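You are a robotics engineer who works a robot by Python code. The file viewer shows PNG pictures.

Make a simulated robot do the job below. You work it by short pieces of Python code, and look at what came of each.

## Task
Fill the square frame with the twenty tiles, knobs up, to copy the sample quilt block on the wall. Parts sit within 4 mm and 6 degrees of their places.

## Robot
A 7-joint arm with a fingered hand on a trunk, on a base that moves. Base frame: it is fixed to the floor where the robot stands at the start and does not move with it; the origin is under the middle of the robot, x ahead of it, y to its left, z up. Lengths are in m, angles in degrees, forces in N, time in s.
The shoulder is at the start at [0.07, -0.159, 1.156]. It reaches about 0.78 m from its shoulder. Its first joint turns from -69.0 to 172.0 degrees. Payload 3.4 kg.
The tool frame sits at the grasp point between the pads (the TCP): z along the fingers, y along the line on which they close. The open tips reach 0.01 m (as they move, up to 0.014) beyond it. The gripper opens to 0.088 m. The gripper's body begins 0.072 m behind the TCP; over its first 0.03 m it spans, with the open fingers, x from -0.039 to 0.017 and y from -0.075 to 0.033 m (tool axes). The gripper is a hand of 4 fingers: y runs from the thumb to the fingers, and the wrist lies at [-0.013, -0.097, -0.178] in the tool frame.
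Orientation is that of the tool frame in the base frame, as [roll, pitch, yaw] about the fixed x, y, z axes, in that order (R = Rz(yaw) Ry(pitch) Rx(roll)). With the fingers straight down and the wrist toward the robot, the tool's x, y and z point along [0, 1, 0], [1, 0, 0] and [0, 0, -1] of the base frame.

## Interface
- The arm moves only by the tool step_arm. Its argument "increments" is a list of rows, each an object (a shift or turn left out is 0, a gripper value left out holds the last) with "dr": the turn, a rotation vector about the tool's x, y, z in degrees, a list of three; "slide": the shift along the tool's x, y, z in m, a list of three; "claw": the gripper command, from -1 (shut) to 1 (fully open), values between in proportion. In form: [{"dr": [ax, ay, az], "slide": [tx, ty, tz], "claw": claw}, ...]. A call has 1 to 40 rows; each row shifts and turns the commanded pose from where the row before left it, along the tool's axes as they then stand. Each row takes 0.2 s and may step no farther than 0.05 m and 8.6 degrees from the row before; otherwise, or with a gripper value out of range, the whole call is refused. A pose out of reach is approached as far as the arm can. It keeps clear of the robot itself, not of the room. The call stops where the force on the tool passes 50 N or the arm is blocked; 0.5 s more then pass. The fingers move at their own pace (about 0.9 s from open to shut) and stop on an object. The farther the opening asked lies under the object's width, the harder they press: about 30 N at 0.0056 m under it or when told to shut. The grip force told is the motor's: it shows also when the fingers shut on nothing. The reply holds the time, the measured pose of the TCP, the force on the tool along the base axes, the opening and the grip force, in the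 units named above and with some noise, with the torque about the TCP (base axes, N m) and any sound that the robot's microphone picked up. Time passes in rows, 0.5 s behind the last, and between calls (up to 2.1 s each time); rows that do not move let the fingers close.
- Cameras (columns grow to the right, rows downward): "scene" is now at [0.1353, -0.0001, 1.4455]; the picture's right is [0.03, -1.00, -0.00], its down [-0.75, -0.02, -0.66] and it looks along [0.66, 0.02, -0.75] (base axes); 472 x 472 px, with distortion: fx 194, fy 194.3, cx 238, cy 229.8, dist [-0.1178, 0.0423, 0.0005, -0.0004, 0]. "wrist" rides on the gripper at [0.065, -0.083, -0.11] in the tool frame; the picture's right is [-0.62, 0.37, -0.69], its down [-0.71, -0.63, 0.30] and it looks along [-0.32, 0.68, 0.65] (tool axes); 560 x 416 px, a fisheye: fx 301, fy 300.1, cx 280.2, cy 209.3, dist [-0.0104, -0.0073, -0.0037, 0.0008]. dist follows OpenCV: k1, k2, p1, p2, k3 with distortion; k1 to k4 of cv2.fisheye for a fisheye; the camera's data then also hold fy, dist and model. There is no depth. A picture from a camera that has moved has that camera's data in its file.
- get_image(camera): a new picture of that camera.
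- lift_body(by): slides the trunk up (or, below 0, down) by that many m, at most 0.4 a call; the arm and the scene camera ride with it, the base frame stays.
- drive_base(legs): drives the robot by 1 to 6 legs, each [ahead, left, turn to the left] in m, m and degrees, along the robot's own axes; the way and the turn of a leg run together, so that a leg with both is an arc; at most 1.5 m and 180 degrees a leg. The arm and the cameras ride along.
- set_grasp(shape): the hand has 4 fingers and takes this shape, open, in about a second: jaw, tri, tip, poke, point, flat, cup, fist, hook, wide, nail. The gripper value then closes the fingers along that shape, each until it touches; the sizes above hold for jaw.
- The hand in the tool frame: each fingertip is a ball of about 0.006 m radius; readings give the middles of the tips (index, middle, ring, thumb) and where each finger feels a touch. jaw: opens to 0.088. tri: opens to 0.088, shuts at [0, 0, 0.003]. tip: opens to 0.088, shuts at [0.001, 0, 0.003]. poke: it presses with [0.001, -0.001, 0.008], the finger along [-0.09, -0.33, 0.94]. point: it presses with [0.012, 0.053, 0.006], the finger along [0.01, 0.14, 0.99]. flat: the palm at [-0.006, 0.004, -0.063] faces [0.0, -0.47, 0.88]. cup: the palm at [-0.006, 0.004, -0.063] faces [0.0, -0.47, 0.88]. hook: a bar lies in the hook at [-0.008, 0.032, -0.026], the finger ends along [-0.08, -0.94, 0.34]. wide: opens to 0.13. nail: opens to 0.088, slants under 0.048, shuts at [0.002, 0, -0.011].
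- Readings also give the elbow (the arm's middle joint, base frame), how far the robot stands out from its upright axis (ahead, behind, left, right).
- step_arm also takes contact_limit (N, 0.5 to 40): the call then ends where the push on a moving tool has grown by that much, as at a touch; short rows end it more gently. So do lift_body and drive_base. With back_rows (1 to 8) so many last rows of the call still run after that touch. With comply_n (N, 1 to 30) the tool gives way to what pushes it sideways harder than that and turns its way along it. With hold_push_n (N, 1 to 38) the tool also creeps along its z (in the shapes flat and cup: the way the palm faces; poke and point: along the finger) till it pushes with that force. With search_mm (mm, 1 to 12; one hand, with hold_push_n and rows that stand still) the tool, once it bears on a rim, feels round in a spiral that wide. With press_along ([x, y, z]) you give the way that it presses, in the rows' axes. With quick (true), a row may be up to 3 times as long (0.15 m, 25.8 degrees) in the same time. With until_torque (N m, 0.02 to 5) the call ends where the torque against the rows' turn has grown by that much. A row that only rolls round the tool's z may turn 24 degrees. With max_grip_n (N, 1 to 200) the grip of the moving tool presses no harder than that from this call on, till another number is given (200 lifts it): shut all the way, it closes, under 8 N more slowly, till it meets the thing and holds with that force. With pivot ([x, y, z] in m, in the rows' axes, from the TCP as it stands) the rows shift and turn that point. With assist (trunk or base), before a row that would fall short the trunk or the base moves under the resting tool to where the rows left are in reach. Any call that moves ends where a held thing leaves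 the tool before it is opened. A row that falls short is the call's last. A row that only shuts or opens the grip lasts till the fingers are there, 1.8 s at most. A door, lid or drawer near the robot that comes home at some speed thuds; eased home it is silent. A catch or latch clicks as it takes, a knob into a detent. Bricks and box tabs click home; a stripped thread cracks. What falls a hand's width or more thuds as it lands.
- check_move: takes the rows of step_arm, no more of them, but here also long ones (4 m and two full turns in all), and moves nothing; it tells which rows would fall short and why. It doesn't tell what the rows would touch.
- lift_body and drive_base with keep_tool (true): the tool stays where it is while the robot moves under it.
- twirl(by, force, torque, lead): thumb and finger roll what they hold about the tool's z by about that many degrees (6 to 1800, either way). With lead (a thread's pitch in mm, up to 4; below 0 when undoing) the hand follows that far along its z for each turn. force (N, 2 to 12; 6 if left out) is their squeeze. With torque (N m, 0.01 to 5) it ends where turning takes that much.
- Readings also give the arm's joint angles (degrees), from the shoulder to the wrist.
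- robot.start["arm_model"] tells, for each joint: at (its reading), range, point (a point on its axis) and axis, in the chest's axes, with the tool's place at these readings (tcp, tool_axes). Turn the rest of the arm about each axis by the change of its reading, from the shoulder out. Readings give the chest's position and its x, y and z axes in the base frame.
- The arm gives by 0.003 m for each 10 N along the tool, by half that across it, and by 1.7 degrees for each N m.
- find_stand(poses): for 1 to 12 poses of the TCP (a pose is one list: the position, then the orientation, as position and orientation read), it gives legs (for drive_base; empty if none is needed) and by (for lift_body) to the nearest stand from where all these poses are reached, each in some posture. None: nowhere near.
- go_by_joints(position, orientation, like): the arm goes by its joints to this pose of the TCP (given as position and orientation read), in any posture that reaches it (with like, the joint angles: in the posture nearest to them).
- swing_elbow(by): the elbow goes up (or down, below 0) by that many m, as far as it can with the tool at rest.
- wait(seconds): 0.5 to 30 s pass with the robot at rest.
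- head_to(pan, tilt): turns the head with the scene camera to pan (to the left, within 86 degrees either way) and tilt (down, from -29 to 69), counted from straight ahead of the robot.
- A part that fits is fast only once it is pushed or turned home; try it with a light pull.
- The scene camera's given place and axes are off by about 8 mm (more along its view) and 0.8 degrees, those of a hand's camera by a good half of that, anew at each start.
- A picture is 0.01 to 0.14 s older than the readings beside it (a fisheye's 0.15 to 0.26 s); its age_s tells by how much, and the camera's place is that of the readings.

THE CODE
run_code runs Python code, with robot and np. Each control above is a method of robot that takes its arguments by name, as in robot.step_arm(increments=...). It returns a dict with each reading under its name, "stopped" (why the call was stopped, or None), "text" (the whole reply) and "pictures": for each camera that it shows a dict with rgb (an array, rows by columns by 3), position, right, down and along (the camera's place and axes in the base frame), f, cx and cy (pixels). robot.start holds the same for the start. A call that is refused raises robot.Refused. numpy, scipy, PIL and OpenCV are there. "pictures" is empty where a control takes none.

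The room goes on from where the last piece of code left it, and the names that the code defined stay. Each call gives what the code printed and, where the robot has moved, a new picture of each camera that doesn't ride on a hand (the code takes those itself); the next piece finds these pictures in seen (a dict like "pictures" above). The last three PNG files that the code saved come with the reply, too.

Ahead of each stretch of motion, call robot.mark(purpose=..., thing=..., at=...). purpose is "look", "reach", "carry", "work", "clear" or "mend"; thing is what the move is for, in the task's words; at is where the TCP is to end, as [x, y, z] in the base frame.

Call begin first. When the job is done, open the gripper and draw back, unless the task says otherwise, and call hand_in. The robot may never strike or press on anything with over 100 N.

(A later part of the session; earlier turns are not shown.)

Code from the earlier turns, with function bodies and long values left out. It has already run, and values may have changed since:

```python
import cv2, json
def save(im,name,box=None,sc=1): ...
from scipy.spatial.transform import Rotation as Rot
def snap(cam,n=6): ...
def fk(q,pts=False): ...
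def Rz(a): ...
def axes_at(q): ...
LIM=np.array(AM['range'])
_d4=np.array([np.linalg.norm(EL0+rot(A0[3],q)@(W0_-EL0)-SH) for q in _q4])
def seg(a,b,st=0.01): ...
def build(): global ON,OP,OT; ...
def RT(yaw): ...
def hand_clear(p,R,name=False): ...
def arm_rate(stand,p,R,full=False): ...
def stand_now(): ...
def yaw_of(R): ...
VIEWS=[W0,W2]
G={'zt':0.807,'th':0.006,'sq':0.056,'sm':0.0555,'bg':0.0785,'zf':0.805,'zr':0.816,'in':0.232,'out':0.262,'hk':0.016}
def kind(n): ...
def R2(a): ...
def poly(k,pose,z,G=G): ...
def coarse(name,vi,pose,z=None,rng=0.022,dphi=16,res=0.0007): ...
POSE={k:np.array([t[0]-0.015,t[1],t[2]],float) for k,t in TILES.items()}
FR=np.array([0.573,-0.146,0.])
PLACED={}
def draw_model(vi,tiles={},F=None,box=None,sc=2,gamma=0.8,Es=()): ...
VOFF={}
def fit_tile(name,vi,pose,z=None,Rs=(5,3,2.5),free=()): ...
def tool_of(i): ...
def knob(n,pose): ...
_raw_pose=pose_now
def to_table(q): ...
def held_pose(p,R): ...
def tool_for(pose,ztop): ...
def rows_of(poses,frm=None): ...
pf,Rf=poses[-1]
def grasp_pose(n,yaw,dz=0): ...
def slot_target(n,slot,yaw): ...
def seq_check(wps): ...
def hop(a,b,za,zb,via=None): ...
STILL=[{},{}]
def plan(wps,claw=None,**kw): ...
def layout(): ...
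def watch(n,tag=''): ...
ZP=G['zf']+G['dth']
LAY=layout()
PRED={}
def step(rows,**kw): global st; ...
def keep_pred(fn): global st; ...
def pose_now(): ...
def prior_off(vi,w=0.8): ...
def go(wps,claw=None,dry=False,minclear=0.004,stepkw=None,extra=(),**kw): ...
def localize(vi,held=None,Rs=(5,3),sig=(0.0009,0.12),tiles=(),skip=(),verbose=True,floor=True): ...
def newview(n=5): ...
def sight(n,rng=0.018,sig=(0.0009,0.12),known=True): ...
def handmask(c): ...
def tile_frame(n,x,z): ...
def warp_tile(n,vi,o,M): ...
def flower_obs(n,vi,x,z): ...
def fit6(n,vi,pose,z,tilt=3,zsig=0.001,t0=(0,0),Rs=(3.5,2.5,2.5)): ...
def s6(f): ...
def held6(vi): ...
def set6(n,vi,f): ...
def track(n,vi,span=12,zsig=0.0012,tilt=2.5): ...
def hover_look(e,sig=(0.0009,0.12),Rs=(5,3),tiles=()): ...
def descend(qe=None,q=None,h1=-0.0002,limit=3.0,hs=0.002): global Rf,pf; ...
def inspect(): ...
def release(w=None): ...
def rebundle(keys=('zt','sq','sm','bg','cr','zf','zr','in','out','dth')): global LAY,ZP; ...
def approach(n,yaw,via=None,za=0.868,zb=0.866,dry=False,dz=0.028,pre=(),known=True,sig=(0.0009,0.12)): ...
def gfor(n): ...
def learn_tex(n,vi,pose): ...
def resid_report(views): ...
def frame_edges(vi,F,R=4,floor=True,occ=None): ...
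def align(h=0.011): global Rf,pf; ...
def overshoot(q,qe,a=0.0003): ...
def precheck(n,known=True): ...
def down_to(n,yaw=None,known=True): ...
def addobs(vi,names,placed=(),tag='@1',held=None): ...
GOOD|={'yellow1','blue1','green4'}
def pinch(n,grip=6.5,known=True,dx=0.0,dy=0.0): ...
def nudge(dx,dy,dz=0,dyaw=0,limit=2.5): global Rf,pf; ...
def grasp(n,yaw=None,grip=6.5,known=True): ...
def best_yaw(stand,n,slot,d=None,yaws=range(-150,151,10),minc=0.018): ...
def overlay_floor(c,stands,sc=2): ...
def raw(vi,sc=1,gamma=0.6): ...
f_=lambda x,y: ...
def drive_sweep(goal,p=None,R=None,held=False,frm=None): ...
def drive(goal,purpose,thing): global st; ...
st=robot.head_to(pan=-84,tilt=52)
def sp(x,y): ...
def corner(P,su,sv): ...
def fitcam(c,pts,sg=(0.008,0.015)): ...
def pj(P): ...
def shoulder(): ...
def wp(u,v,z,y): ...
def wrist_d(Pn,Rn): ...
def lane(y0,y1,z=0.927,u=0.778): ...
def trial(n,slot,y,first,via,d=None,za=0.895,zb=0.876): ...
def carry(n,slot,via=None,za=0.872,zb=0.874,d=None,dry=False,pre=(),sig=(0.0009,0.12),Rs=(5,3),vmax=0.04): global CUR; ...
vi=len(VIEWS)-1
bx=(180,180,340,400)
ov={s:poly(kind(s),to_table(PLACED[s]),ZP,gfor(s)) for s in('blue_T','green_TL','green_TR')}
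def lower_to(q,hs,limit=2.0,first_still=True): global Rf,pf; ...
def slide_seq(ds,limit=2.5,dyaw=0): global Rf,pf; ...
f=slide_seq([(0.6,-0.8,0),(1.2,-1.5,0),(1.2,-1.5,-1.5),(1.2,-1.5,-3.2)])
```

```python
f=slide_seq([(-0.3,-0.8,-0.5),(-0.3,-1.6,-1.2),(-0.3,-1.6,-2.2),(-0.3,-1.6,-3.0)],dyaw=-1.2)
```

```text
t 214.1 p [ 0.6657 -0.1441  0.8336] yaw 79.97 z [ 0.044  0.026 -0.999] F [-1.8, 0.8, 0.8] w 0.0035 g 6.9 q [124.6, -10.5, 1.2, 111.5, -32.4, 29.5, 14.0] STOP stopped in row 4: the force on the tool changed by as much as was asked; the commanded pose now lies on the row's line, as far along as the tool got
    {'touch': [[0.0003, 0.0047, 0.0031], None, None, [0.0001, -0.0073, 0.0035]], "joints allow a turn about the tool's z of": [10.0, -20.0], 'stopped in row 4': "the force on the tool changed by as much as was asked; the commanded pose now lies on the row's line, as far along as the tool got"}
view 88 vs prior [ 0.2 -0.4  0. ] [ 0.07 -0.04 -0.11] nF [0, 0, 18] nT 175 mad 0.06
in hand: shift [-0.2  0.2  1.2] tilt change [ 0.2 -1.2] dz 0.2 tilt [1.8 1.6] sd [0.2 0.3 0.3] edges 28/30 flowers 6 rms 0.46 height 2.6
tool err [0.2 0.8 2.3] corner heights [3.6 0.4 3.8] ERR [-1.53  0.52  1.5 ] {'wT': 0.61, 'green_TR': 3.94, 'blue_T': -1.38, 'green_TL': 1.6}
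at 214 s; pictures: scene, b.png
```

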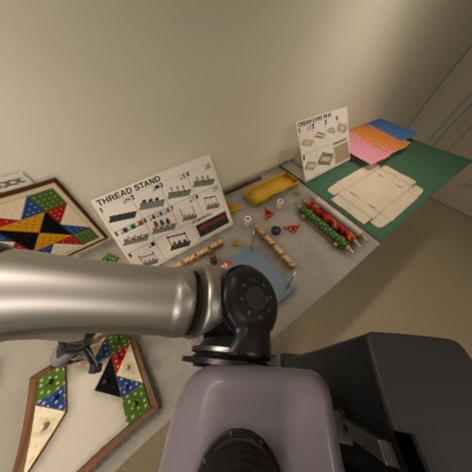

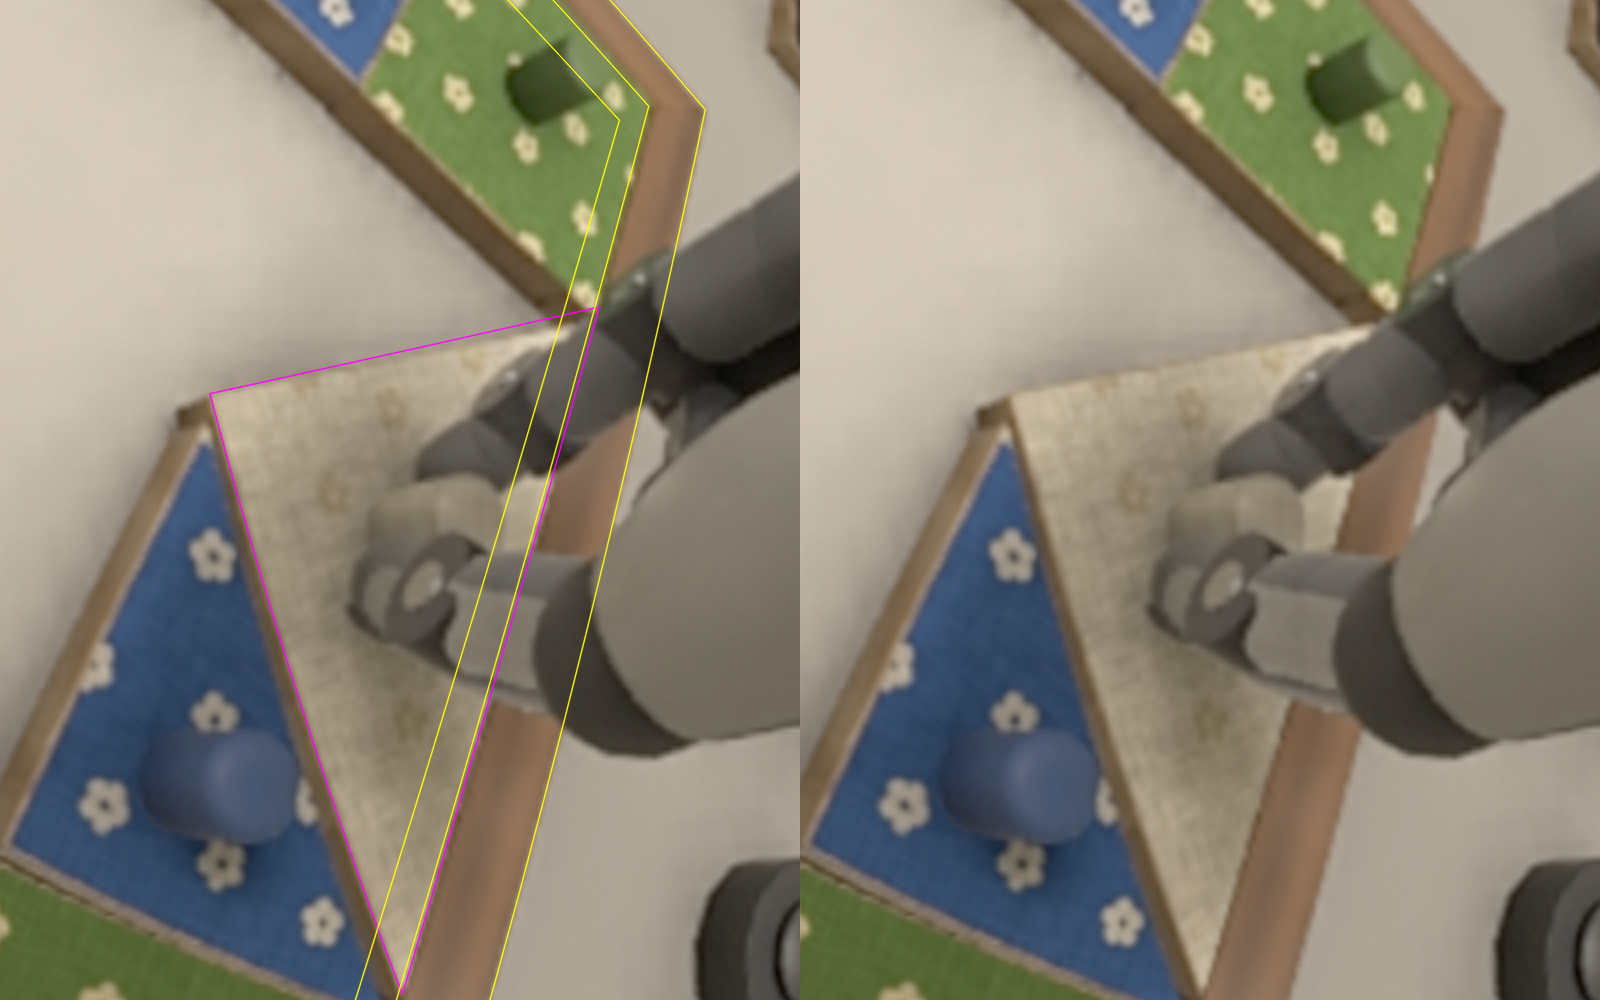

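```python
f=release()
vi=len(VIEWS)-1;bx=(150,140,350,400)
ov={s:poly(kind(s),to_table(PLACED[s]),ZP,gfor(s)) for s in('blue_T','green_TL','green_TR','cream_T')}
save(np.hstack([draw_model(vi,ov,FR,bx,4,0.6),draw_model(vi,{},None,bx,4,0.6)]),'b.png')
```

```text
t 216.0 p [ 0.6661 -0.1457  0.8346] yaw 79.87 z [ 0.045  0.022 -0.999] F [-0.4, -0.1, 0.4] w 0.0283 g 0.1 q [124.6, -10.5, 1.2, 111.6, -32.4, 29.5, 14.0]  
    {'mean force': [-0.34, 0.21, 0.88], 'touch': [None, None, None, [0.0033, -0.0234, 0.0093]], "joints allow a turn about the tool's z of": [10.0, -20.0]}
view 89 vs prior [ 0.1 -0.9 -0.5] [ 0.07 -0.02 -0.07] nF [0, 0, 16] nT 176 mad 0.07
released ERR [ 0.16  1.28 -0.04] 22 / 33 flat? dz 2.1 tilt [1.2 0.5] sd [0.3 0.3 0.2] edges 29/32 flowers 5 rms 0.49 {'wT': 0.29, 'blue_T': 0.97, 'green_TL': 1.33} refit {'red_R': ([-0.0, 0.0, -0.0], 21, 21), 'green_TR': ([-0.0, -0.0, -0.0], 15, 15), 'cream_R': ([-0.0, 0.1, -0.1], 11, 11), 'blue_T': ([0.0, -0.0, -0.0], 16, 16), 'green_TL': ([-0.3, 0.1, -0.2], 21, 21), 'cream_L': ([0.1, -0.0, -0.0], 35, 36), 'blue_L': ([-0.1, -0.1, -0.0], 21, 21), 'black_R': ([0.1, 0.0, -0.1], 35, 35)}
at 216 s; pictures: scene, a.png, b.png
```

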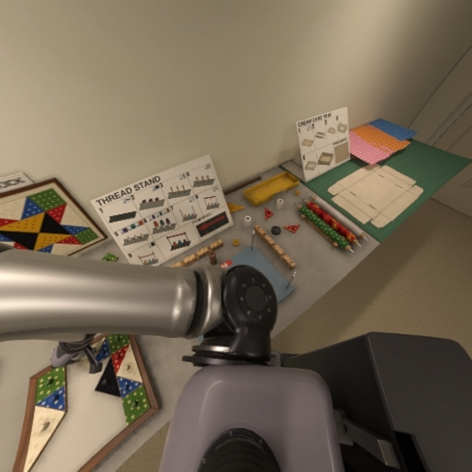

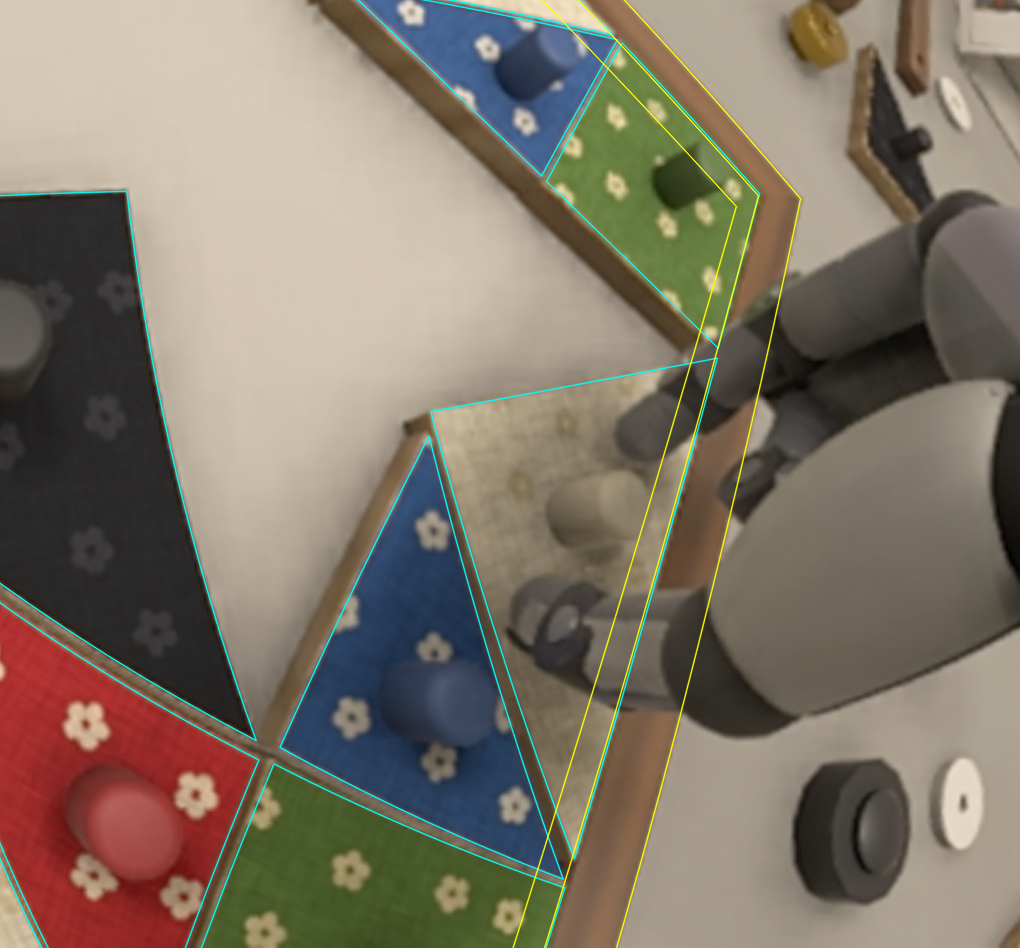

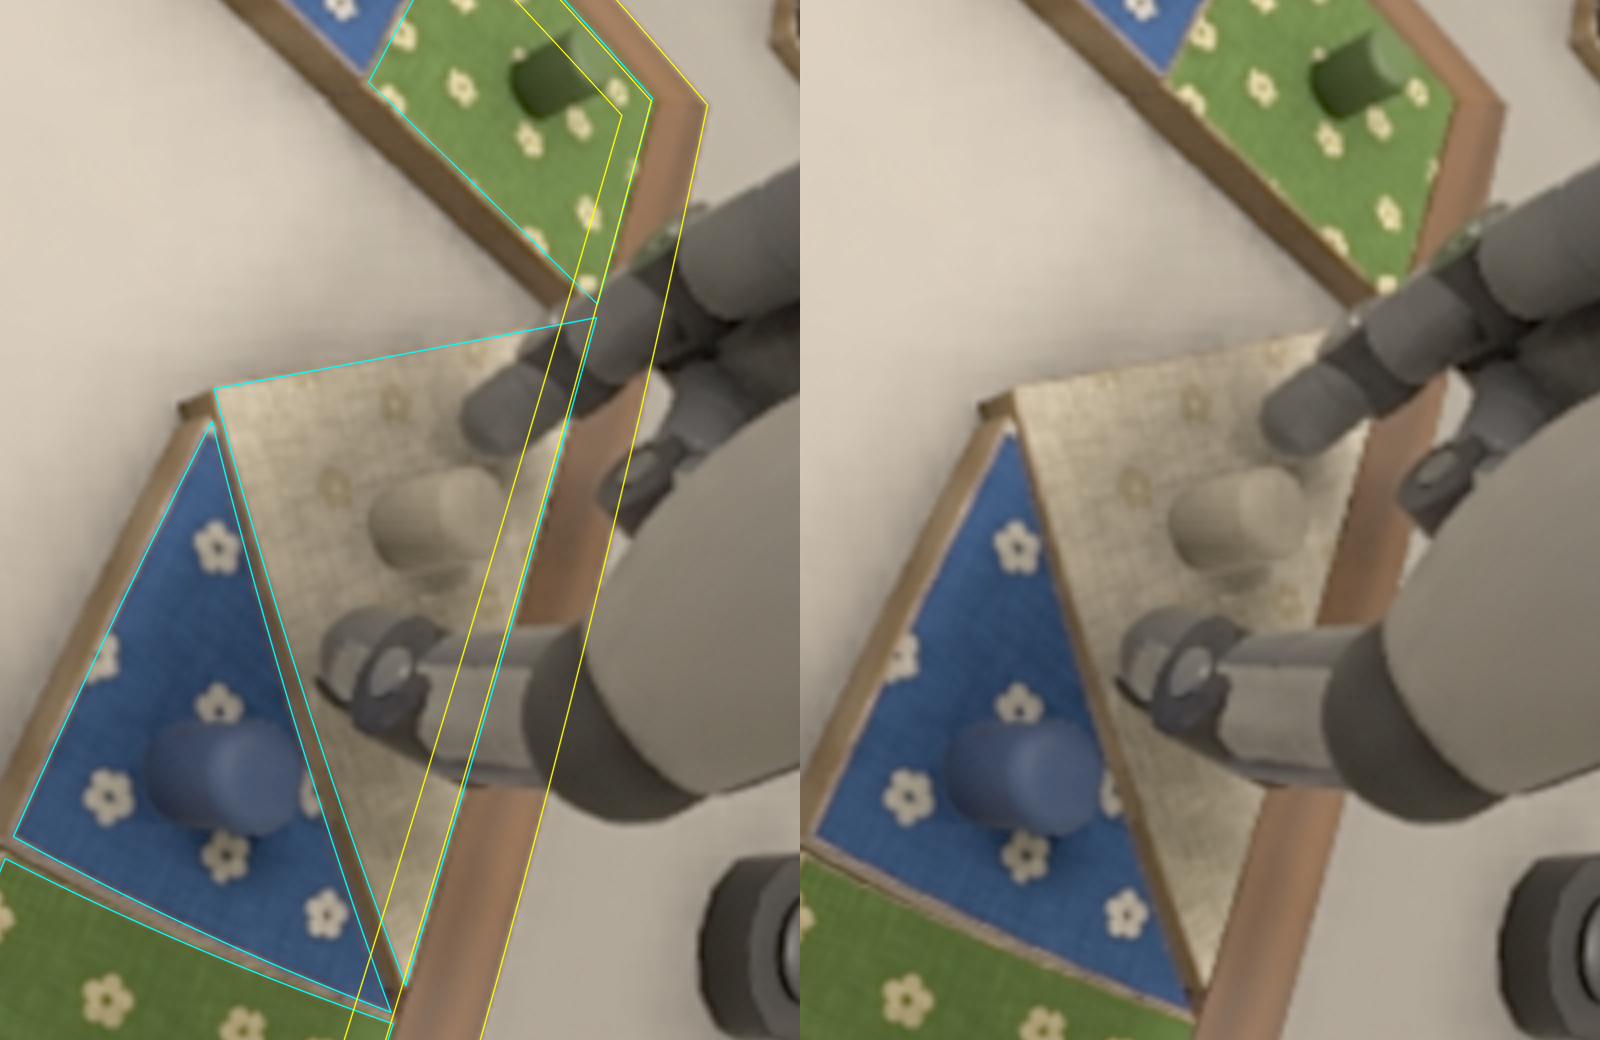

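```python
def lane(y0,y1,z=0.927,u=0.778,ym=None):
    f=(lambda t:y0+(y1-y0)*t) if ym is None else (lambda t:np.interp(t,[0,0.72,1],[y0,ym,y1]))
    return [(u-0.035,-0.875,z,f(0.25)),(u+0.002,-0.76,z,f(0.45)),(u+0.004,-0.47,z,f(0.75)),(u-0.03,-0.34,z-0.012,f(0.88))]
def back(y0,y1,z=0.92,u=0.778,ym=None): return lane(y1,y0,z,u,ym)[::-1]
y0=yaw_of(pose_now()[1])
for n,slot,ys in [('red4','red_T',(15,30,45)),('red3','red_T',(15,30,45)),('red3','red_B',(15,30,45)),('red4','red_B',(-30,-15,0))]:
  for y in ys:
    d=slot_target(n,slot,0);first=hop(pose_now(),grasp_pose(n,y,0.028),0.872,0.89,back(y0,y,u=0.80,ym=68))[:-1]
    trial(n,slot,y,first,lane(y,y+d,u=0.81,z=0.935,ym=max(50,y+0.72*d)))
```

```text
red4 15 rows 30 wrist 0.267 0.503 0.038 low row 14 (row 14: the arm would meet the robot's body; short by 0.247 m and 24.0 degrees; another posture of the arm reaches the last pose; with assist the robot looks for a place from which the rows ar
red4 30 rows 30 wrist 0.271 0.527 0.033 low row 14 (row 14: the arm would meet the robot's body; short by 0.223 m and 16.0 degrees; another posture of the arm reaches the last pose; with assist the robot looks for a place from which the rows ar
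red4 45 rows 30 wrist 0.276 0.548 0.03 low row 14 (row 14: the arm would meet the robot's body; short by 0.191 m and 10.0 degrees; another posture of the arm reaches the last pose; with assist the robot looks for a place from which the rows ar
red3 15 rows 33 wrist 0.260 0.563 0.027 spools row 13 (row 13: the arm would meet the robot's body; short by 0.049 m and 22.0 degrees; another posture of the arm reaches the last pose; with assist the robot looks for a place from which the rows ar
red3 30 rows 31 wrist 0.261 0.549 0.029 spools row 13 (row 13: the arm would meet the robot's body; short by 0.039 m and 16.0 degrees; another posture of the arm reaches the last pose; with assist the robot looks for a place from which the rows ar
red3 45 rows 30 wrist 0.262 0.567 0.026 spools row 13 (row 13: the arm would meet the robot's body; short by 0.034 m and 12.0 degrees; another posture of the arm reaches the last pose; with assist the robot looks for a place from which the rows ar
red3 15 rows 30 wrist 0.257 0.520 0.027 spools None
red3 30 rows 30 wrist 0.276 0.544 0.029 spools None
red3 45 rows 30 wrist 0.298 0.568 0.026 spools None
red4 -30 rows 33 wrist 0.301 0.436 0.021 low None
red4 -15 rows 33 wrist 0.326 0.457 0.028 low None
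red4 0 rows 33 wrist 0.350 0.482 0.038 low None
at 216 s; pictures: scene
```

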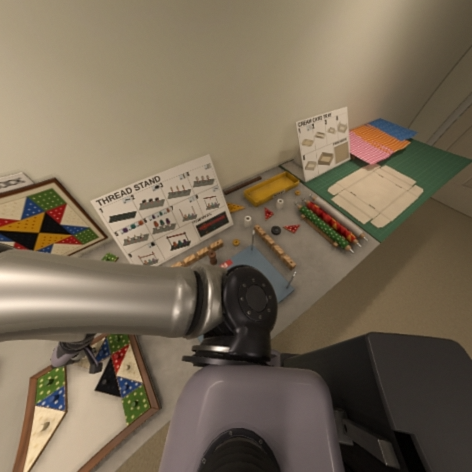

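```python
vi=len(VIEWS)-1
robot.mark(purpose='look',thing='frame',at=st['position']);st=robot.head_to(pan=-10,tilt=52);PRED.update(t=st['t'],p=tool_of(vi)[0],R=tool_of(vi)[1])
print(_d4[0],_d4[-1])
for n,slot,ys in [('red4','red_T',(0,15,30,45,55)),('red3','red_T',(15,30))]:
  for y in ys:
    d=slot_target(n,slot,0);first=hop(pose_now(),grasp_pose(n,y,0.028),0.872,0.89,back(y0,y,u=0.80,ym=68))[:-1]
    trial(n,slot,y,first,lane(y,y+d,u=0.815,z=0.935,ym=max(52,y+0.72*d)))
```

```text
0.5748765372262286 0.2036065051414634
red4 0 rows 30 wrist 0.269 0.479 0.038 low row 14 (row 14: the arm would meet the robot's body; short by 0.269 m and 33.0 degrees; another posture of the arm reaches the last pose; with assist the robot looks for a place from which the rows ar
red4 15 rows 30 wrist 0.273 0.504 0.038 low row 14 (row 14: the arm would meet the robot's body; short by 0.247 m and 24.0 degrees; another posture of the arm reaches the last pose; with assist the robot looks for a place from which the rows ar
red4 30 rows 30 wrist 0.277 0.527 0.033 low row 14 (row 14: the arm would meet the robot's body; short by 0.215 m and 17.0 degrees; another posture of the arm reaches the last pose; with assist the robot looks for a place from which the rows ar
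red4 45 rows 30 wrist 0.281 0.548 0.03 low row 14 (row 14: the arm would meet the robot's body; short by 0.179 m and 9.0 degrees; another posture of the arm reaches the last pose; with assist the robot looks for a place from which the rows are
red4 55 rows 30 wrist 0.285 0.561 0.03 low row 14 (row 14: the arm would meet the robot's body; short by 0.158 m and 6.0 degrees; another posture of the arm reaches the last pose; with assist the robot looks for a place from which the rows are
red3 15 rows 33 wrist 0.265 0.563 0.027 spools row 13 (row 13: the arm would meet the robot's body; short by 0.042 m and 20.0 degrees; another posture of the arm reaches the last pose; with assist the robot looks for a place from which the rows ar
red3 30 rows 31 wrist 0.265 0.549 0.029 spools row 13 (row 13: the arm would meet the robot's body; short by 0.038 m and 15.0 degrees; another posture of the arm reaches the last pose; with assist the robot looks for a place from which the rows ar
at 218 s; pictures: scene
```

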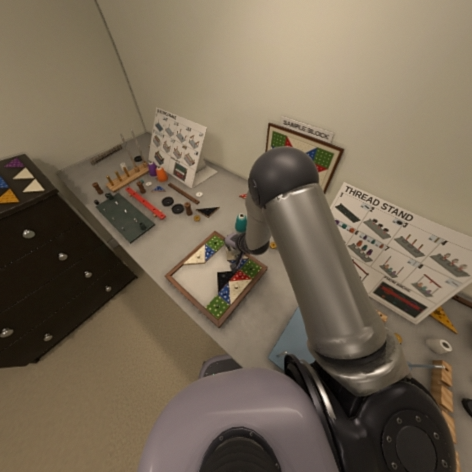

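```python
SA3=snap('scene',10)
def zoom(c,x0,y0,x1,y1,sc,gamma=0.65):
    im=cv2.resize(np.ascontiguousarray(c['rgb'][y0:y1,x0:x1]),None,fx=sc,fy=sc,interpolation=cv2.INTER_CUBIC);return (255*(np.clip(im,0,255)/255.)**gamma).astype(np.uint8)
save(zoom(SA3,0,90,230,290,6),'a.png')
```

```text
at 218 s; pictures: a.png
```

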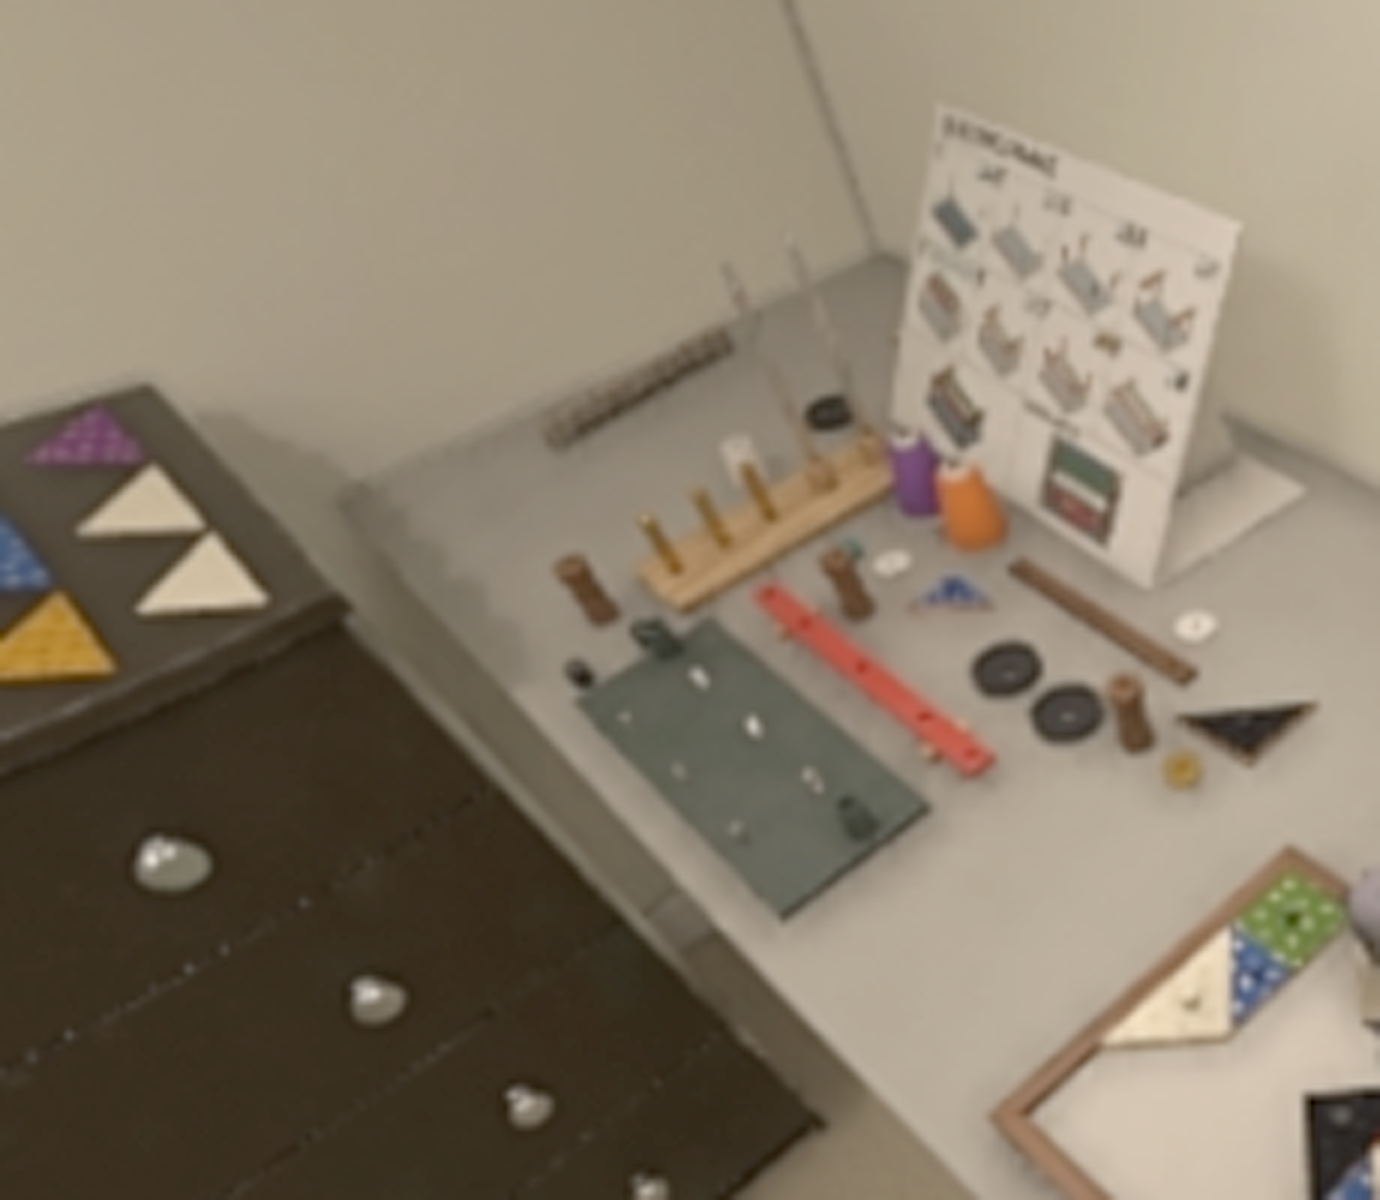

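```python
T=to_table(LAY['red_T']);kp=knob('red4',T);p0,R0_=pose_now()
for y in (80,60,50,40,30,20,0,-20):
    e=(np.r_[kp,0.85],RT(y));a=arm_rate(stand_now(),*e,True)
    print(y,(seq_check([(p0+[0,0,0.03],R0_),e]) or '')[:110],a and (round(a[0],3),a[4].round(),a[6].round(2)))
print(robot.check_move(increments=[{'slide':[0,0,-0.03]}])['text'])
n='red4';y=45;d=-18
first=hop(pose_now(),grasp_pose(n,y,0.028),0.872,0.89,back(y0,y,u=0.80,ym=68))[:-1]
for ym in (52,70,85):
  for u_,z_ in ((0.815,0.935),(0.83,0.95)):
    v_=lane(y,y+d,u=u_,z=z_,ym=ym);print(ym,u_,end=' ');trial(n,'red_T',y,first,v_[:3]+[(0.76,-0.30,0.915,ym),(0.68,-0.17,0.89,ym-10)])
```

```text
80  (np.float64(0.13), array([116.,  19.,  29., 105.,  35.,  19., -78.]), array([ 0.69, -0.39,  1.25]))
60  (np.float64(0.123), array([114.,  18.,  35., 107.,  44.,  36., -70.]), array([ 0.69, -0.38,  1.25]))
50  (np.float64(0.124), array([114.,  15.,  36., 107.,  49.,  43., -63.]), array([ 0.68, -0.37,  1.25]))
40  (np.float64(0.126), array([111.,  15.,  40., 105.,  54.,  52., -61.]), array([ 0.68, -0.36,  1.24]))
30  (np.float64(0.112), array([112.,  11.,  40., 103.,  61.,  56., -54.]), array([ 0.66, -0.35,  1.24]))
20  (np.float64(0.096), array([113.,   6.,  38., 100.,  69.,  59., -48.]), array([ 0.65, -0.33,  1.24]))
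0  (np.float64(0.083), array([109.,   2.,  41.,  92.,  82.,  68., -41.]), array([ 0.64, -0.32,  1.23]))
-20  (np.float64(0.066), array([107.,  -3.,  40.,  81.,  96.,  75., -34.]), array([ 0.62, -0.3 ,  1.22]))
every row is in reach
fingertips at the last pose, as now bent (base frame): [[0.679, 0.031, 0.862], [0.686, 0.008, 0.904], [0.7, 0.005, 0.912], [0.681, -0.009, 0.861]]
52 0.815 red4 45 rows 30 wrist 0.284 0.548 0.03 low row 14 (row 14: the arm would meet the robot's body; short by 0.048 m and 3.0 degrees; another posture of the arm reaches the last pose; with assist the robot looks for a place from which the rows are
52 0.83 red4 45 rows 31 wrist 0.287 0.548 0.03 low row 14 (row 14: the arm would meet the robot's body; short by 0.059 m and 3.0 degrees; another posture of the arm reaches the last pose; with assist the robot looks for a place from which the rows are
70 0.815 red4 45 rows 32 wrist 0.306 0.548 0.03 low row 15 (row 15: the arm would meet the robot's body; short by 0.067 m and 34.0 degrees; another posture of the arm reaches the last pose; with assist the robot looks for a place from which the rows ar
70 0.83 red4 45 rows 33 wrist 0.308 0.548 0.03 low row 15 (row 15: the arm would meet the robot's body; short by 0.066 m and 34.0 degrees; another posture of the arm reaches the last pose; with assist the robot looks for a place from which the rows ar
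85 0.815 red4 45 rows 34 wrist 0.327 0.548 0.03 low row 15 (row 15: the arm would meet the robot's body; short by 0.054 m and 40.0 degrees; another posture of the arm reaches the last pose; with assist the robot looks for a place from which the rows ar
85 0.83 red4 45 rows 35 wrist 0.327 0.548 0.03 low row 15 (row 15: the arm would meet the robot's body; short by 0.055 m and 40.0 degrees; another posture of the arm reaches the last pose; with assist the robot looks for a place from which the rows ar
at 218 s; pictures: scene
```

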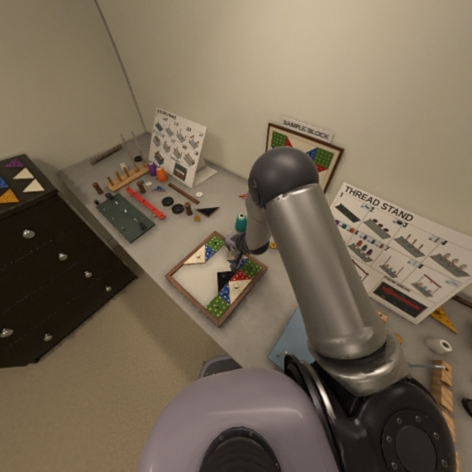

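```python
def ok_seq(w):
    e=seq_check(w);return 'ok' if e is None else e[:8]+('B' if 'body' in e else 'J')
n='red4';d=-21;T=to_table(LAY['red_T']);kp=knob(n,T)
for y in (-30,0,25,50):
    g=grasp_pose(n,y);first=hop(pose_now(),grasp_pose(n,y,0.028),0.872,0.89,back(y0,y,u=0.80,ym=68))[:-1]+[g,(g[0]+[0,0,0.07],g[1])]
    e=[(np.r_[kp,0.876],RT(y+d)),(np.r_[kp,0.835],RT(y+d))];out=[]
    for (u_,z_,ym) in ((0.80,0.925,65),(0.82,0.935,50),(0.85,0.99,20),(0.86,1.0,0),(0.85,1.0,-30),(0.82,0.99,-60),(0.78,0.93,90)):
        v_=[wp(u_-0.05,-0.87,z_,y+(ym-y)*0.3),wp(u_,-0.74,z_,y+(ym-y)*0.6),wp(u_,-0.47,z_,ym)]
        for v4 in ([wp(u_-0.03,-0.33,z_-0.01,ym)],[wp(u_-0.01,-0.33,z_,(ym+y+d)/2),wp(0.74,-0.2,0.93,y+d)],[wp(0.74,-0.33,0.92,ym),wp(0.63,-0.22,0.89,ym)]):
            out.append(ok_seq(first+v_+v4+e))
    print(y,[out[i:i+3] for i in range(0,len(out),3)])
```

```text
-30 [['row 13 (B', 'row 13 (B', 'ok'], ['row 13 (B', 'row 12 (B', 'row 13 (B'], ['row 13 (B', 'ok', 'row 12 (B'], ['ok', 'row 12, B', 'row 12 (B'], ['row 11, B', 'row 11, B', 'row 11, B'], ['ok', 'ok', 'ok'], ['row 13 (B', 'row 13 (B', 'row 14 (B']]
0 [['row 13 (B', 'row 13 (B', 'row 14 (B'], ['row 13 (B', 'row 13 (B', 'row 13 (B'], ['row 13 (B', 'ok', 'row 12 (B'], ['ok', 'row 12, B', 'row 12 (B'], ['row 11, B', 'row 11, B', 'row 11, B'], ['ok', 'ok', 'ok'], ['row 13 (B', 'row 13 (B', 'row 14 (B']]
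25 [['row 13 (B', 'row 13 (B', 'row 14 (B'], ['row 13 (B', 'row 13 (B', 'row 13 (B'], ['row 13 (B', 'row 13, B', 'row 12 (B'], ['row 12, B', 'row 12, B', 'row 12 (B'], ['row 11, B', 'row 11, B', 'row 11, B'], ['row 11, B', 'row 11, B', 'row 11, B'], ['row 13 (B', 'row 13 (B', 'row 14 (B']]
50 [['row 13 (B', 'row 13 (B', 'row 14 (B'], ['row 13 (B', 'row 13 (B', 'row 13 (B'], ['row 13 (B', 'row 13 (B', 'row 12 (B'], ['row 12, B', 'row 13, B', 'row 12 (B'], ['row 11, B', 'row 11, B', 'row 11, B'], ['row 11, B', 'row 11, B', 'row 11, B'], ['row 13 (B', 'row 13 (B', 'row 14 (B']]
at 218 s; pictures: scene
```

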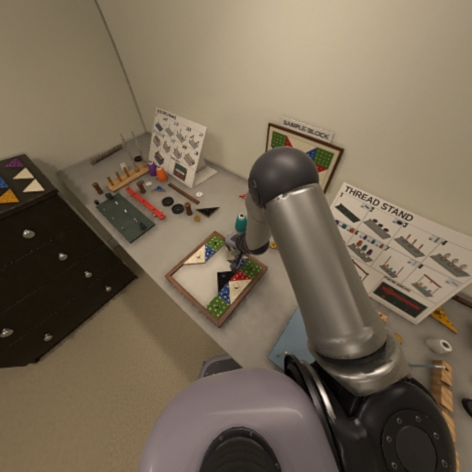

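```python
def simq(q,Pn,Rn,k=0.0,qn=None,stand=None,sub=3,lam=0.01,W=None):
    s=stand_now() if stand is None else stand;Rb=Rz(s[2]);o=np.array([s[0],s[1],s[3]]);q=np.array(q,float);out=[];mid=LIM.mean(1) if qn is None else np.array(qn,float)
    for p,R in zip(Pn,Rn):
        pb,Rt=Rb.T@(p-o),Rb.T@R
        for it in range(12):
            pc,Rc,P=fk(q,True);A=axes_at(q);J=np.vstack([np.cross(A,pc-P).T,A.T*0.3]);e=np.r_[pb-pc,Rot.from_matrix(Rt@Rc.T).as_rotvec()*0.3]
            Ji=J.T@np.linalg.inv(J@J.T+lam**2*np.eye(6));dq=Ji@e
            if it<1: dq=dq+(np.eye(7)-Ji@J)@np.radians(mid-q)*k
            m=np.abs(dq).max();dq*=min(1,0.05/max(m,1e-9));q=np.clip(q+np.degrees(dq),LIM[:,0],LIM[:,1])
            if it>0 and np.linalg.norm(e)<2e-4: break
        out.append(q.copy())
    return np.array(out)
a=wp(0.792,-0.538,1.0,58);rows,Pa,Ra=plan([wp(0.77,-0.78,0.995,61),wp(0.533,-0.929,0.895,66),wp(0.533,-0.929,0.849,66)],frm=a,wmax=8.3)
g=wp(0.532,-0.934,0.821,66);rows,Pb,Rb_=plan(hop(g,wp(0.665,-0.146,0.846,83),0.895,0.878,lane(66,79)),frm=g,wmax=8.3)
for k in (0,0.01,0.03,0.1):
    print(k,simq([153.5,10.5,-71.1,128.5,-102.1,59.3,43.6],Pa,Ra,k)[-1].round(),simq([121.5,106.2,-100.4,62,-94.1,105.1,-3.3],Pb,Rb_,k)[-1].round())
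print('obs',[119.5,102.6,-102.2,67.9,-94.3,109.1,-6.1],[126.7,-10.2,0,110.6,-47.8,28,27.3])
print(simq([121.5,106.2,-100.4,62,-94.1,105.1,-3.3],Pb,Rb_,0)[::2].round())
```

```text
0 [ 142.  106. -134.   66.  -84.  115.   -5.] [125. -23.  -9. 110. -51.  37.  42.]
0.01 [ 141.  106. -132.   66.  -85.  115.   -5.] [125. -23.  -9. 110. -51.  37.  41.]
0.03 [ 139.  105. -129.   66.  -86.  114.   -5.] [126. -21.  -8. 110. -51.  36.  40.]
0.1 [ 125.  103. -109.   66.  -92.  110.   -5.] [126. -19.  -6. 110. -50.  34.  37.]
obs [119.5, 102.6, -102.2, 67.9, -94.3, 109.1, -6.1] [126.7, -10.2, 0, 110.6, -47.8, 28, 27.3]
[[ 120.  106. -101.   62.  -94.  107.   -3.]
 [ 115.  101. -103.   68.  -93.  114.   -5.]
 [ 117.   89. -102.   72.  -94.  113.    1.]
 [ 119.   81. -100.   71.  -94.  111.   11.]
 [ 120.   71.  -95.   72.  -95.  107.   18.]
 [ 119.   56.  -88.   88.  -97.  101.   17.]
 [ 119.   42.  -83.  103.  -96.   96.   16.]
 [ 119.   28.  -77.  115.  -93.   91.   17.]
 [ 120.   15.  -69.  123.  -87.   86.   21.]
 [ 122.    2.  -61.  127.  -81.   80.   28.]
 [ 124.  -10.  -51.  130.  -72.   74.   35.]
 [ 125.  -22.  -40.  129.  -64.   68.   42.]
 [ 131.  -23.  -24.  125.  -60.   54.   44.]
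 [ 132.  -23.  -11.  117.  -57.   41.   46.]
 [ 126.  -23.   -9.  111.  -52.   37.   43.]]
at 218 s; pictures: none, as the robot has not moved
```

```python
def sim_report(w,q0=None,frm=None,k=0.1,show=False,stand=None):
    rows,Pn,Rn=plan(w,frm=frm,wmax=8.3);s=stand_now() if stand is None else stand;Q=simq(st['joint angles'] if q0 is None else q0,Pn,Rn,k,stand=s);cl=[];E=[]
    for q in Q:
        P=fk(q,True)[2]@Rz(s[2]).T+[s[0],s[1],s[3]];cl.append(min(OT.query(seg(P[3],P[5]))[0].min()-0.048,OT.query(seg(P[1],P[3]))[0].min()-0.06));E.append(P[3])
    if show: print(np.c_[Pn[:,:3]*100,Q][::2].round())
    return Q[-1],'rows %d minq2 %.0f armclear %.3f elbowz %.2f hand %.3f wrist %.3f'%(len(rows),Q[:,1].min(),min(cl),np.min(np.array(E)[:,2]),min(hand_clear(p,R) for p,R in zip(Pn,Rn)),wrist_d(Pn,Rn).min())
n='red4'
for y in (-45,-30,-15):
  g=grasp_pose(n,y)
  for nm,vb in (('back68',back(y0,y,u=0.80,ym=68)),('backneg',[(0.76,-0.30,0.95,20),(0.85,-0.48,0.99,-15),(0.82,-0.68,0.99,-35),(0.74,-0.87,0.94,y)])):
    first=hop(pose_now(),grasp_pose(n,y,0.028),0.872,0.89,vb)+[g];q1,r=sim_report(first);print(y,nm,q1.round(),r,ok_seq(first))
    for (u_,z_,ym) in ((0.82,0.99,-60),(0.80,0.99,-75),(0.80,0.93,-70)):
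        w2=[(g[0]+[0,0,0.07],g[1]),wp(u_-0.05,-0.87,z_,y+(ym-y)*0.3),wp(u_,-0.74,z_,y+(ym-y)*0.6),wp(u_,-0.52,z_,ym),wp(u_-0.03,-0.36,z_-0.01,ym),(np.r_[kp,0.876],RT(y+d)),(np.r_[kp,0.835],RT(y+d))]
        q2,r=sim_report(w2,q1,g);print('     ',u_,z_,ym,q2.round(),r,ok_seq(first+w2))
```

```text
-45 back68 [ 151.   76. -108.   97.  130.  -49. -111.] rows 31 minq2 -8 armclear 0.078 elbowz 1.20 hand 0.011 wrist 0.311 ok
      0.82 0.99 -60 [101. -23.   8.  50. -25. -82. 152.] rows 31 minq2 -23 armclear 0.117 elbowz 1.18 hand 0.017 wrist 0.292 ok
      0.8 0.99 -75 [101. -23.   8.  50. -25. -82. 152.] rows 30 minq2 -23 armclear 0.117 elbowz 1.18 hand 0.017 wrist 0.288 ok
      0.8 0.93 -70 [ 97. -13.  32.  50. 128.  89. -19.] rows 29 minq2 -14 armclear 0.117 elbowz 1.16 hand 0.017 wrist 0.287 ok
-45 backneg [ 167.   74. -119.   97.  -52.   46.   65.] rows 32 minq2 -8 armclear 0.118 elbowz 1.21 hand 0.011 wrist 0.272 ok
      0.82 0.99 -60 [  36.  -23. -147.   98.  -96.  115.  172.] rows 31 minq2 -23 armclear 0.029 elbowz 0.95 hand 0.017 wrist 0.292 ok
      0.8 0.99 -75 [  39.  -23. -147.   91.  -91.  115.  172.] rows 30 minq2 -23 armclear 0.043 elbowz 0.96 hand 0.017 wrist 0.288 ok
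      0.8 0.93 -70 [101. -23.   8.  50. -26. -82. 152.] rows 29 minq2 -23 armclear 0.120 elbowz 1.18 hand 0.017 wrist 0.287 ok
-30 back68 [ 159.   80. -118.   92.  123.  -59. -118.] rows 29 minq2 -8 armclear 0.079 elbowz 1.18 hand 0.016 wrist 0.311 ok
      0.82 0.99 -60 [106. -23.  12.  60. -35. -73. 147.] rows 31 minq2 -23 armclear 0.129 elbowz 1.19 hand 0.021 wrist 0.289 ok
      0.8 0.99 -75 [106. -23.  12.  60. -35. -73. 146.] rows 30 minq2 -23 armclear 0.129 elbowz 1.19 hand 0.021 wrist 0.284 ok
      0.8 0.93 -70 [102. -14.  29.  60. 124.  81. -26.] rows 29 minq2 -15 armclear 0.121 elbowz 1.19 hand 0.021 wrist 0.283 ok
-30 backneg [ 170.   48. -126.  105.  -65.   24.   37.] rows 32 minq2 -8 armclear 0.161 elbowz 1.29 hand 0.016 wrist 0.272 ok
      0.82 0.99 -60 [  29.  -23. -147.  109.  -98.  115.  172.] rows 31 minq2 -23 armclear 0.013 elbowz 0.93 hand 0.021 wrist 0.289 ok
      0.8 0.99 -75 [  33.  -23. -147.  102.  -87.  115.  172.] rows 30 minq2 -23 armclear 0.030 elbowz 0.95 hand 0.021 wrist 0.284 ok
      0.8 0.93 -70 [106. -23.  12.  60. -36. -74. 147.] rows 29 minq2 -23 armclear 0.121 elbowz 1.20 hand 0.021 wrist 0.283 ok
-15 back68 [ 162.   84. -125.   85.  118.  -70. -123.] rows 29 minq2 -8 armclear 0.078 elbowz 1.17 hand 0.024 wrist 0.310 ok
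      0.82 0.99 -60 [111. -23.  13.  70. -42. -64. 141.] rows 31 minq2 -23 armclear 0.133 elbowz 1.17 hand 0.028 wrist 0.286 ok
      0.8 0.99 -75 [111. -23.  13.  70. -42. -64. 141.] rows 30 minq2 -23 armclear 0.133 elbowz 1.17 hand 0.028 wrist 0.280 ok
      0.8 0.93 -70 [107. -15.  27.  70. 120.  72. -32.] rows 29 minq2 -17 armclear 0.120 elbowz 1.17 hand 0.028 wrist 0.279 ok
-15 backneg [ 170.   31. -116.  108.  -37.   -2.  -22.] rows 32 minq2 -8 armclear 0.164 elbowz 1.29 hand 0.024 wrist 0.272 ok
      0.82 0.99 -60 [111. -23.  15.  70. -45. -65. 142.] rows 31 minq2 -23 armclear 0.169 elbowz 1.22 hand 0.028 wrist 0.286 ok
      0.8 0.99 -75 [111. -23.  15.  70. -45. -65. 142.] rows 30 minq2 -23 armclear 0.169 elbowz 1.22 hand 0.028 wrist 0.280 ok
      0.8 0.93 -70 [111. -23.  15.  70. -45. -65. 142.] rows 29 minq2 -23 armclear 0.125 elbowz 1.22 hand 0.028 wrist 0.279 ok
at 218 s; pictures: scene
```

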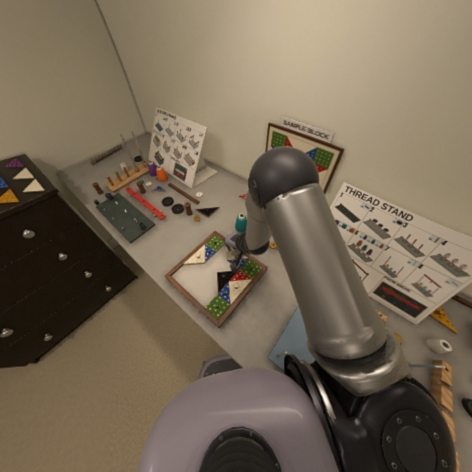

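```python
y=-18;vb=back(y0,y,u=0.795,ym=66)
approach('red4',y,via=vb,za=0.875,zb=0.89,dry=True)
f=approach('red4',y,via=vb,za=0.875,zb=0.89,known=False)
```

```text
([13, 12, 22, 35, 49, 61, 70, 83, 83, 83, 72, 73, 72, 71, 67, 64, 70, 69, 69, 71, 62, 62, 67, 86, 79, 76, 71, 58, 57], np.float64(11.8))
rows 28 clear (np.float64(0.041), np.str_('low'), 9) short None
t 224.7 p [ 0.6703 -0.9608  0.852 ] yaw -18.20 z [-0.004  0.003 -1.   ] F [1.0, 0.5, -0.3] w 0.026 g 0.0 q [146.4, 80.0, -114.5, 91.2, -61.2, 72.6, 60.5]  
    {'mean force': [0.34, -0.05, -0.24], "joints allow a turn about the tool's z of": [200.0, -90.0]}
('elbow', array([ 0.68 , -0.712,  1.179]), 'fore 0.143 rodsR', 'upper 0.173')
seen red4 [  0.6768  -0.9632 152.764 ] moved [ 1.9 -0.7 -0.4] score 0.68 14 / 16 3 size ratio 0.986
flowers (2, 2)
at 225 s; pictures: scene, a.png
```

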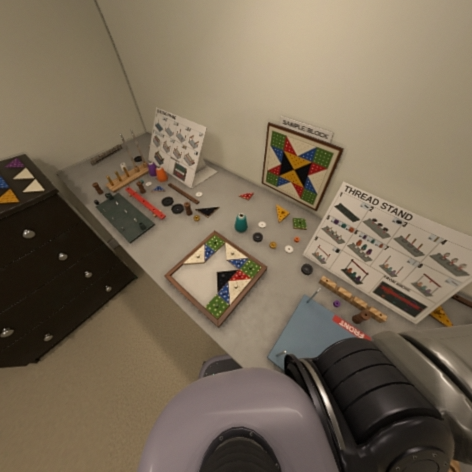

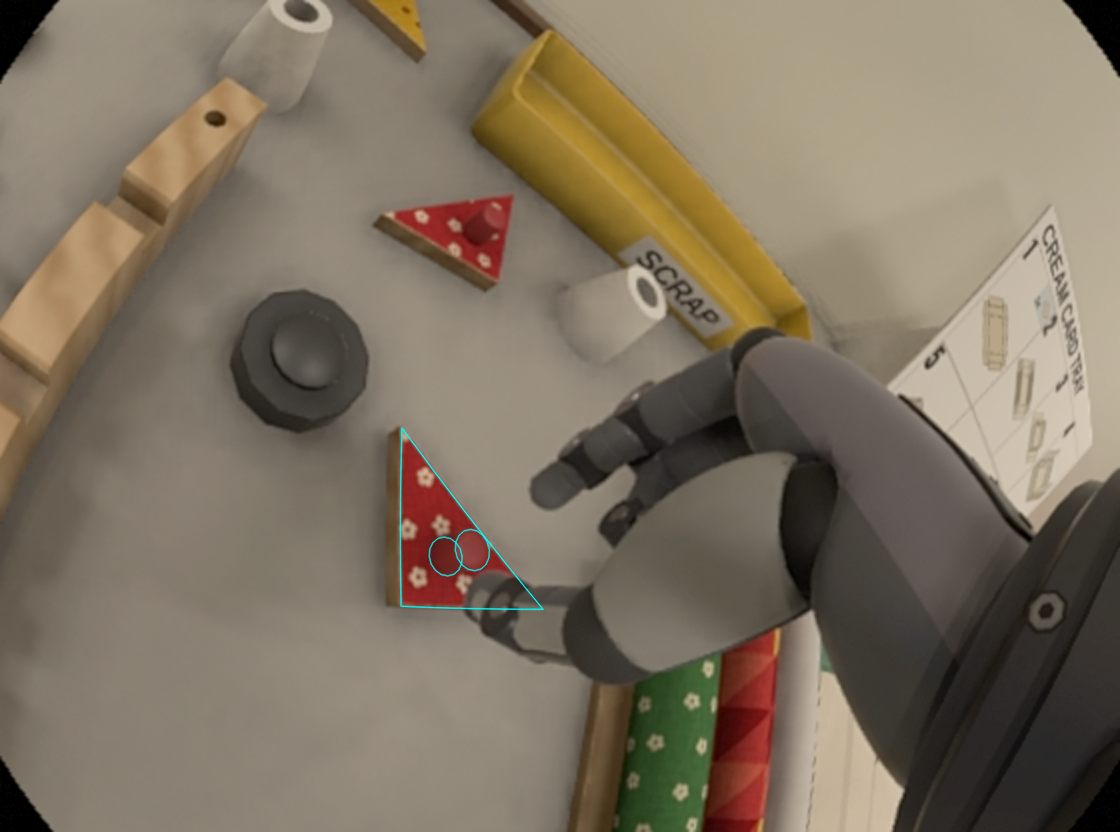

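```python
vi=len(VIEWS)-1;print(tool_of(vi)[0],_raw_pose()[0])
p,sc=coarse('red3',vi,POSE['red3'],rng=0.015);f3=fit_tile('red3',vi,p,Rs=(4,3,2.5));fs3=fit_tile('red3',vi,f3['pose'],Rs=(3,),free=('s',));print(f3['pose'],f3['inl'],f3['n'],f3['sides'],fs3['size']/G['sm'])
VOFF[vi][2]+=0.8512-tool_of(vi)[0][2]
for n in('red4','red3'):
    p=POSE[n] if n=='red4' else f3['pose'];f=fit_tile(n,vi,p,Rs=(4,3,2.5));fs_=fit_tile(n,vi,f['pose'],Rs=(3,),free=('s',));print(n,f['pose'],f['inl'],f['n'],fs_['size']/G['sm']);POSE[n]=f['pose']
print(learn_tex('red4',vi,POSE['red4']));GOOD.add('red3')
```

```text
[ 0.6726 -0.9601  0.8496] [ 0.6703 -0.9608  0.852 ]
[   0.7996   -0.9314 -127.4752] 18 18 3 0.9826169746017289
red4 [  0.6776  -0.9639 152.7624] 16 16 0.9959360542302036
red3 [   0.8016   -0.932  -127.5027] 17 17 0.9934283085033727
(2, 2)
at 225 s; pictures: none, as the robot has not moved
```

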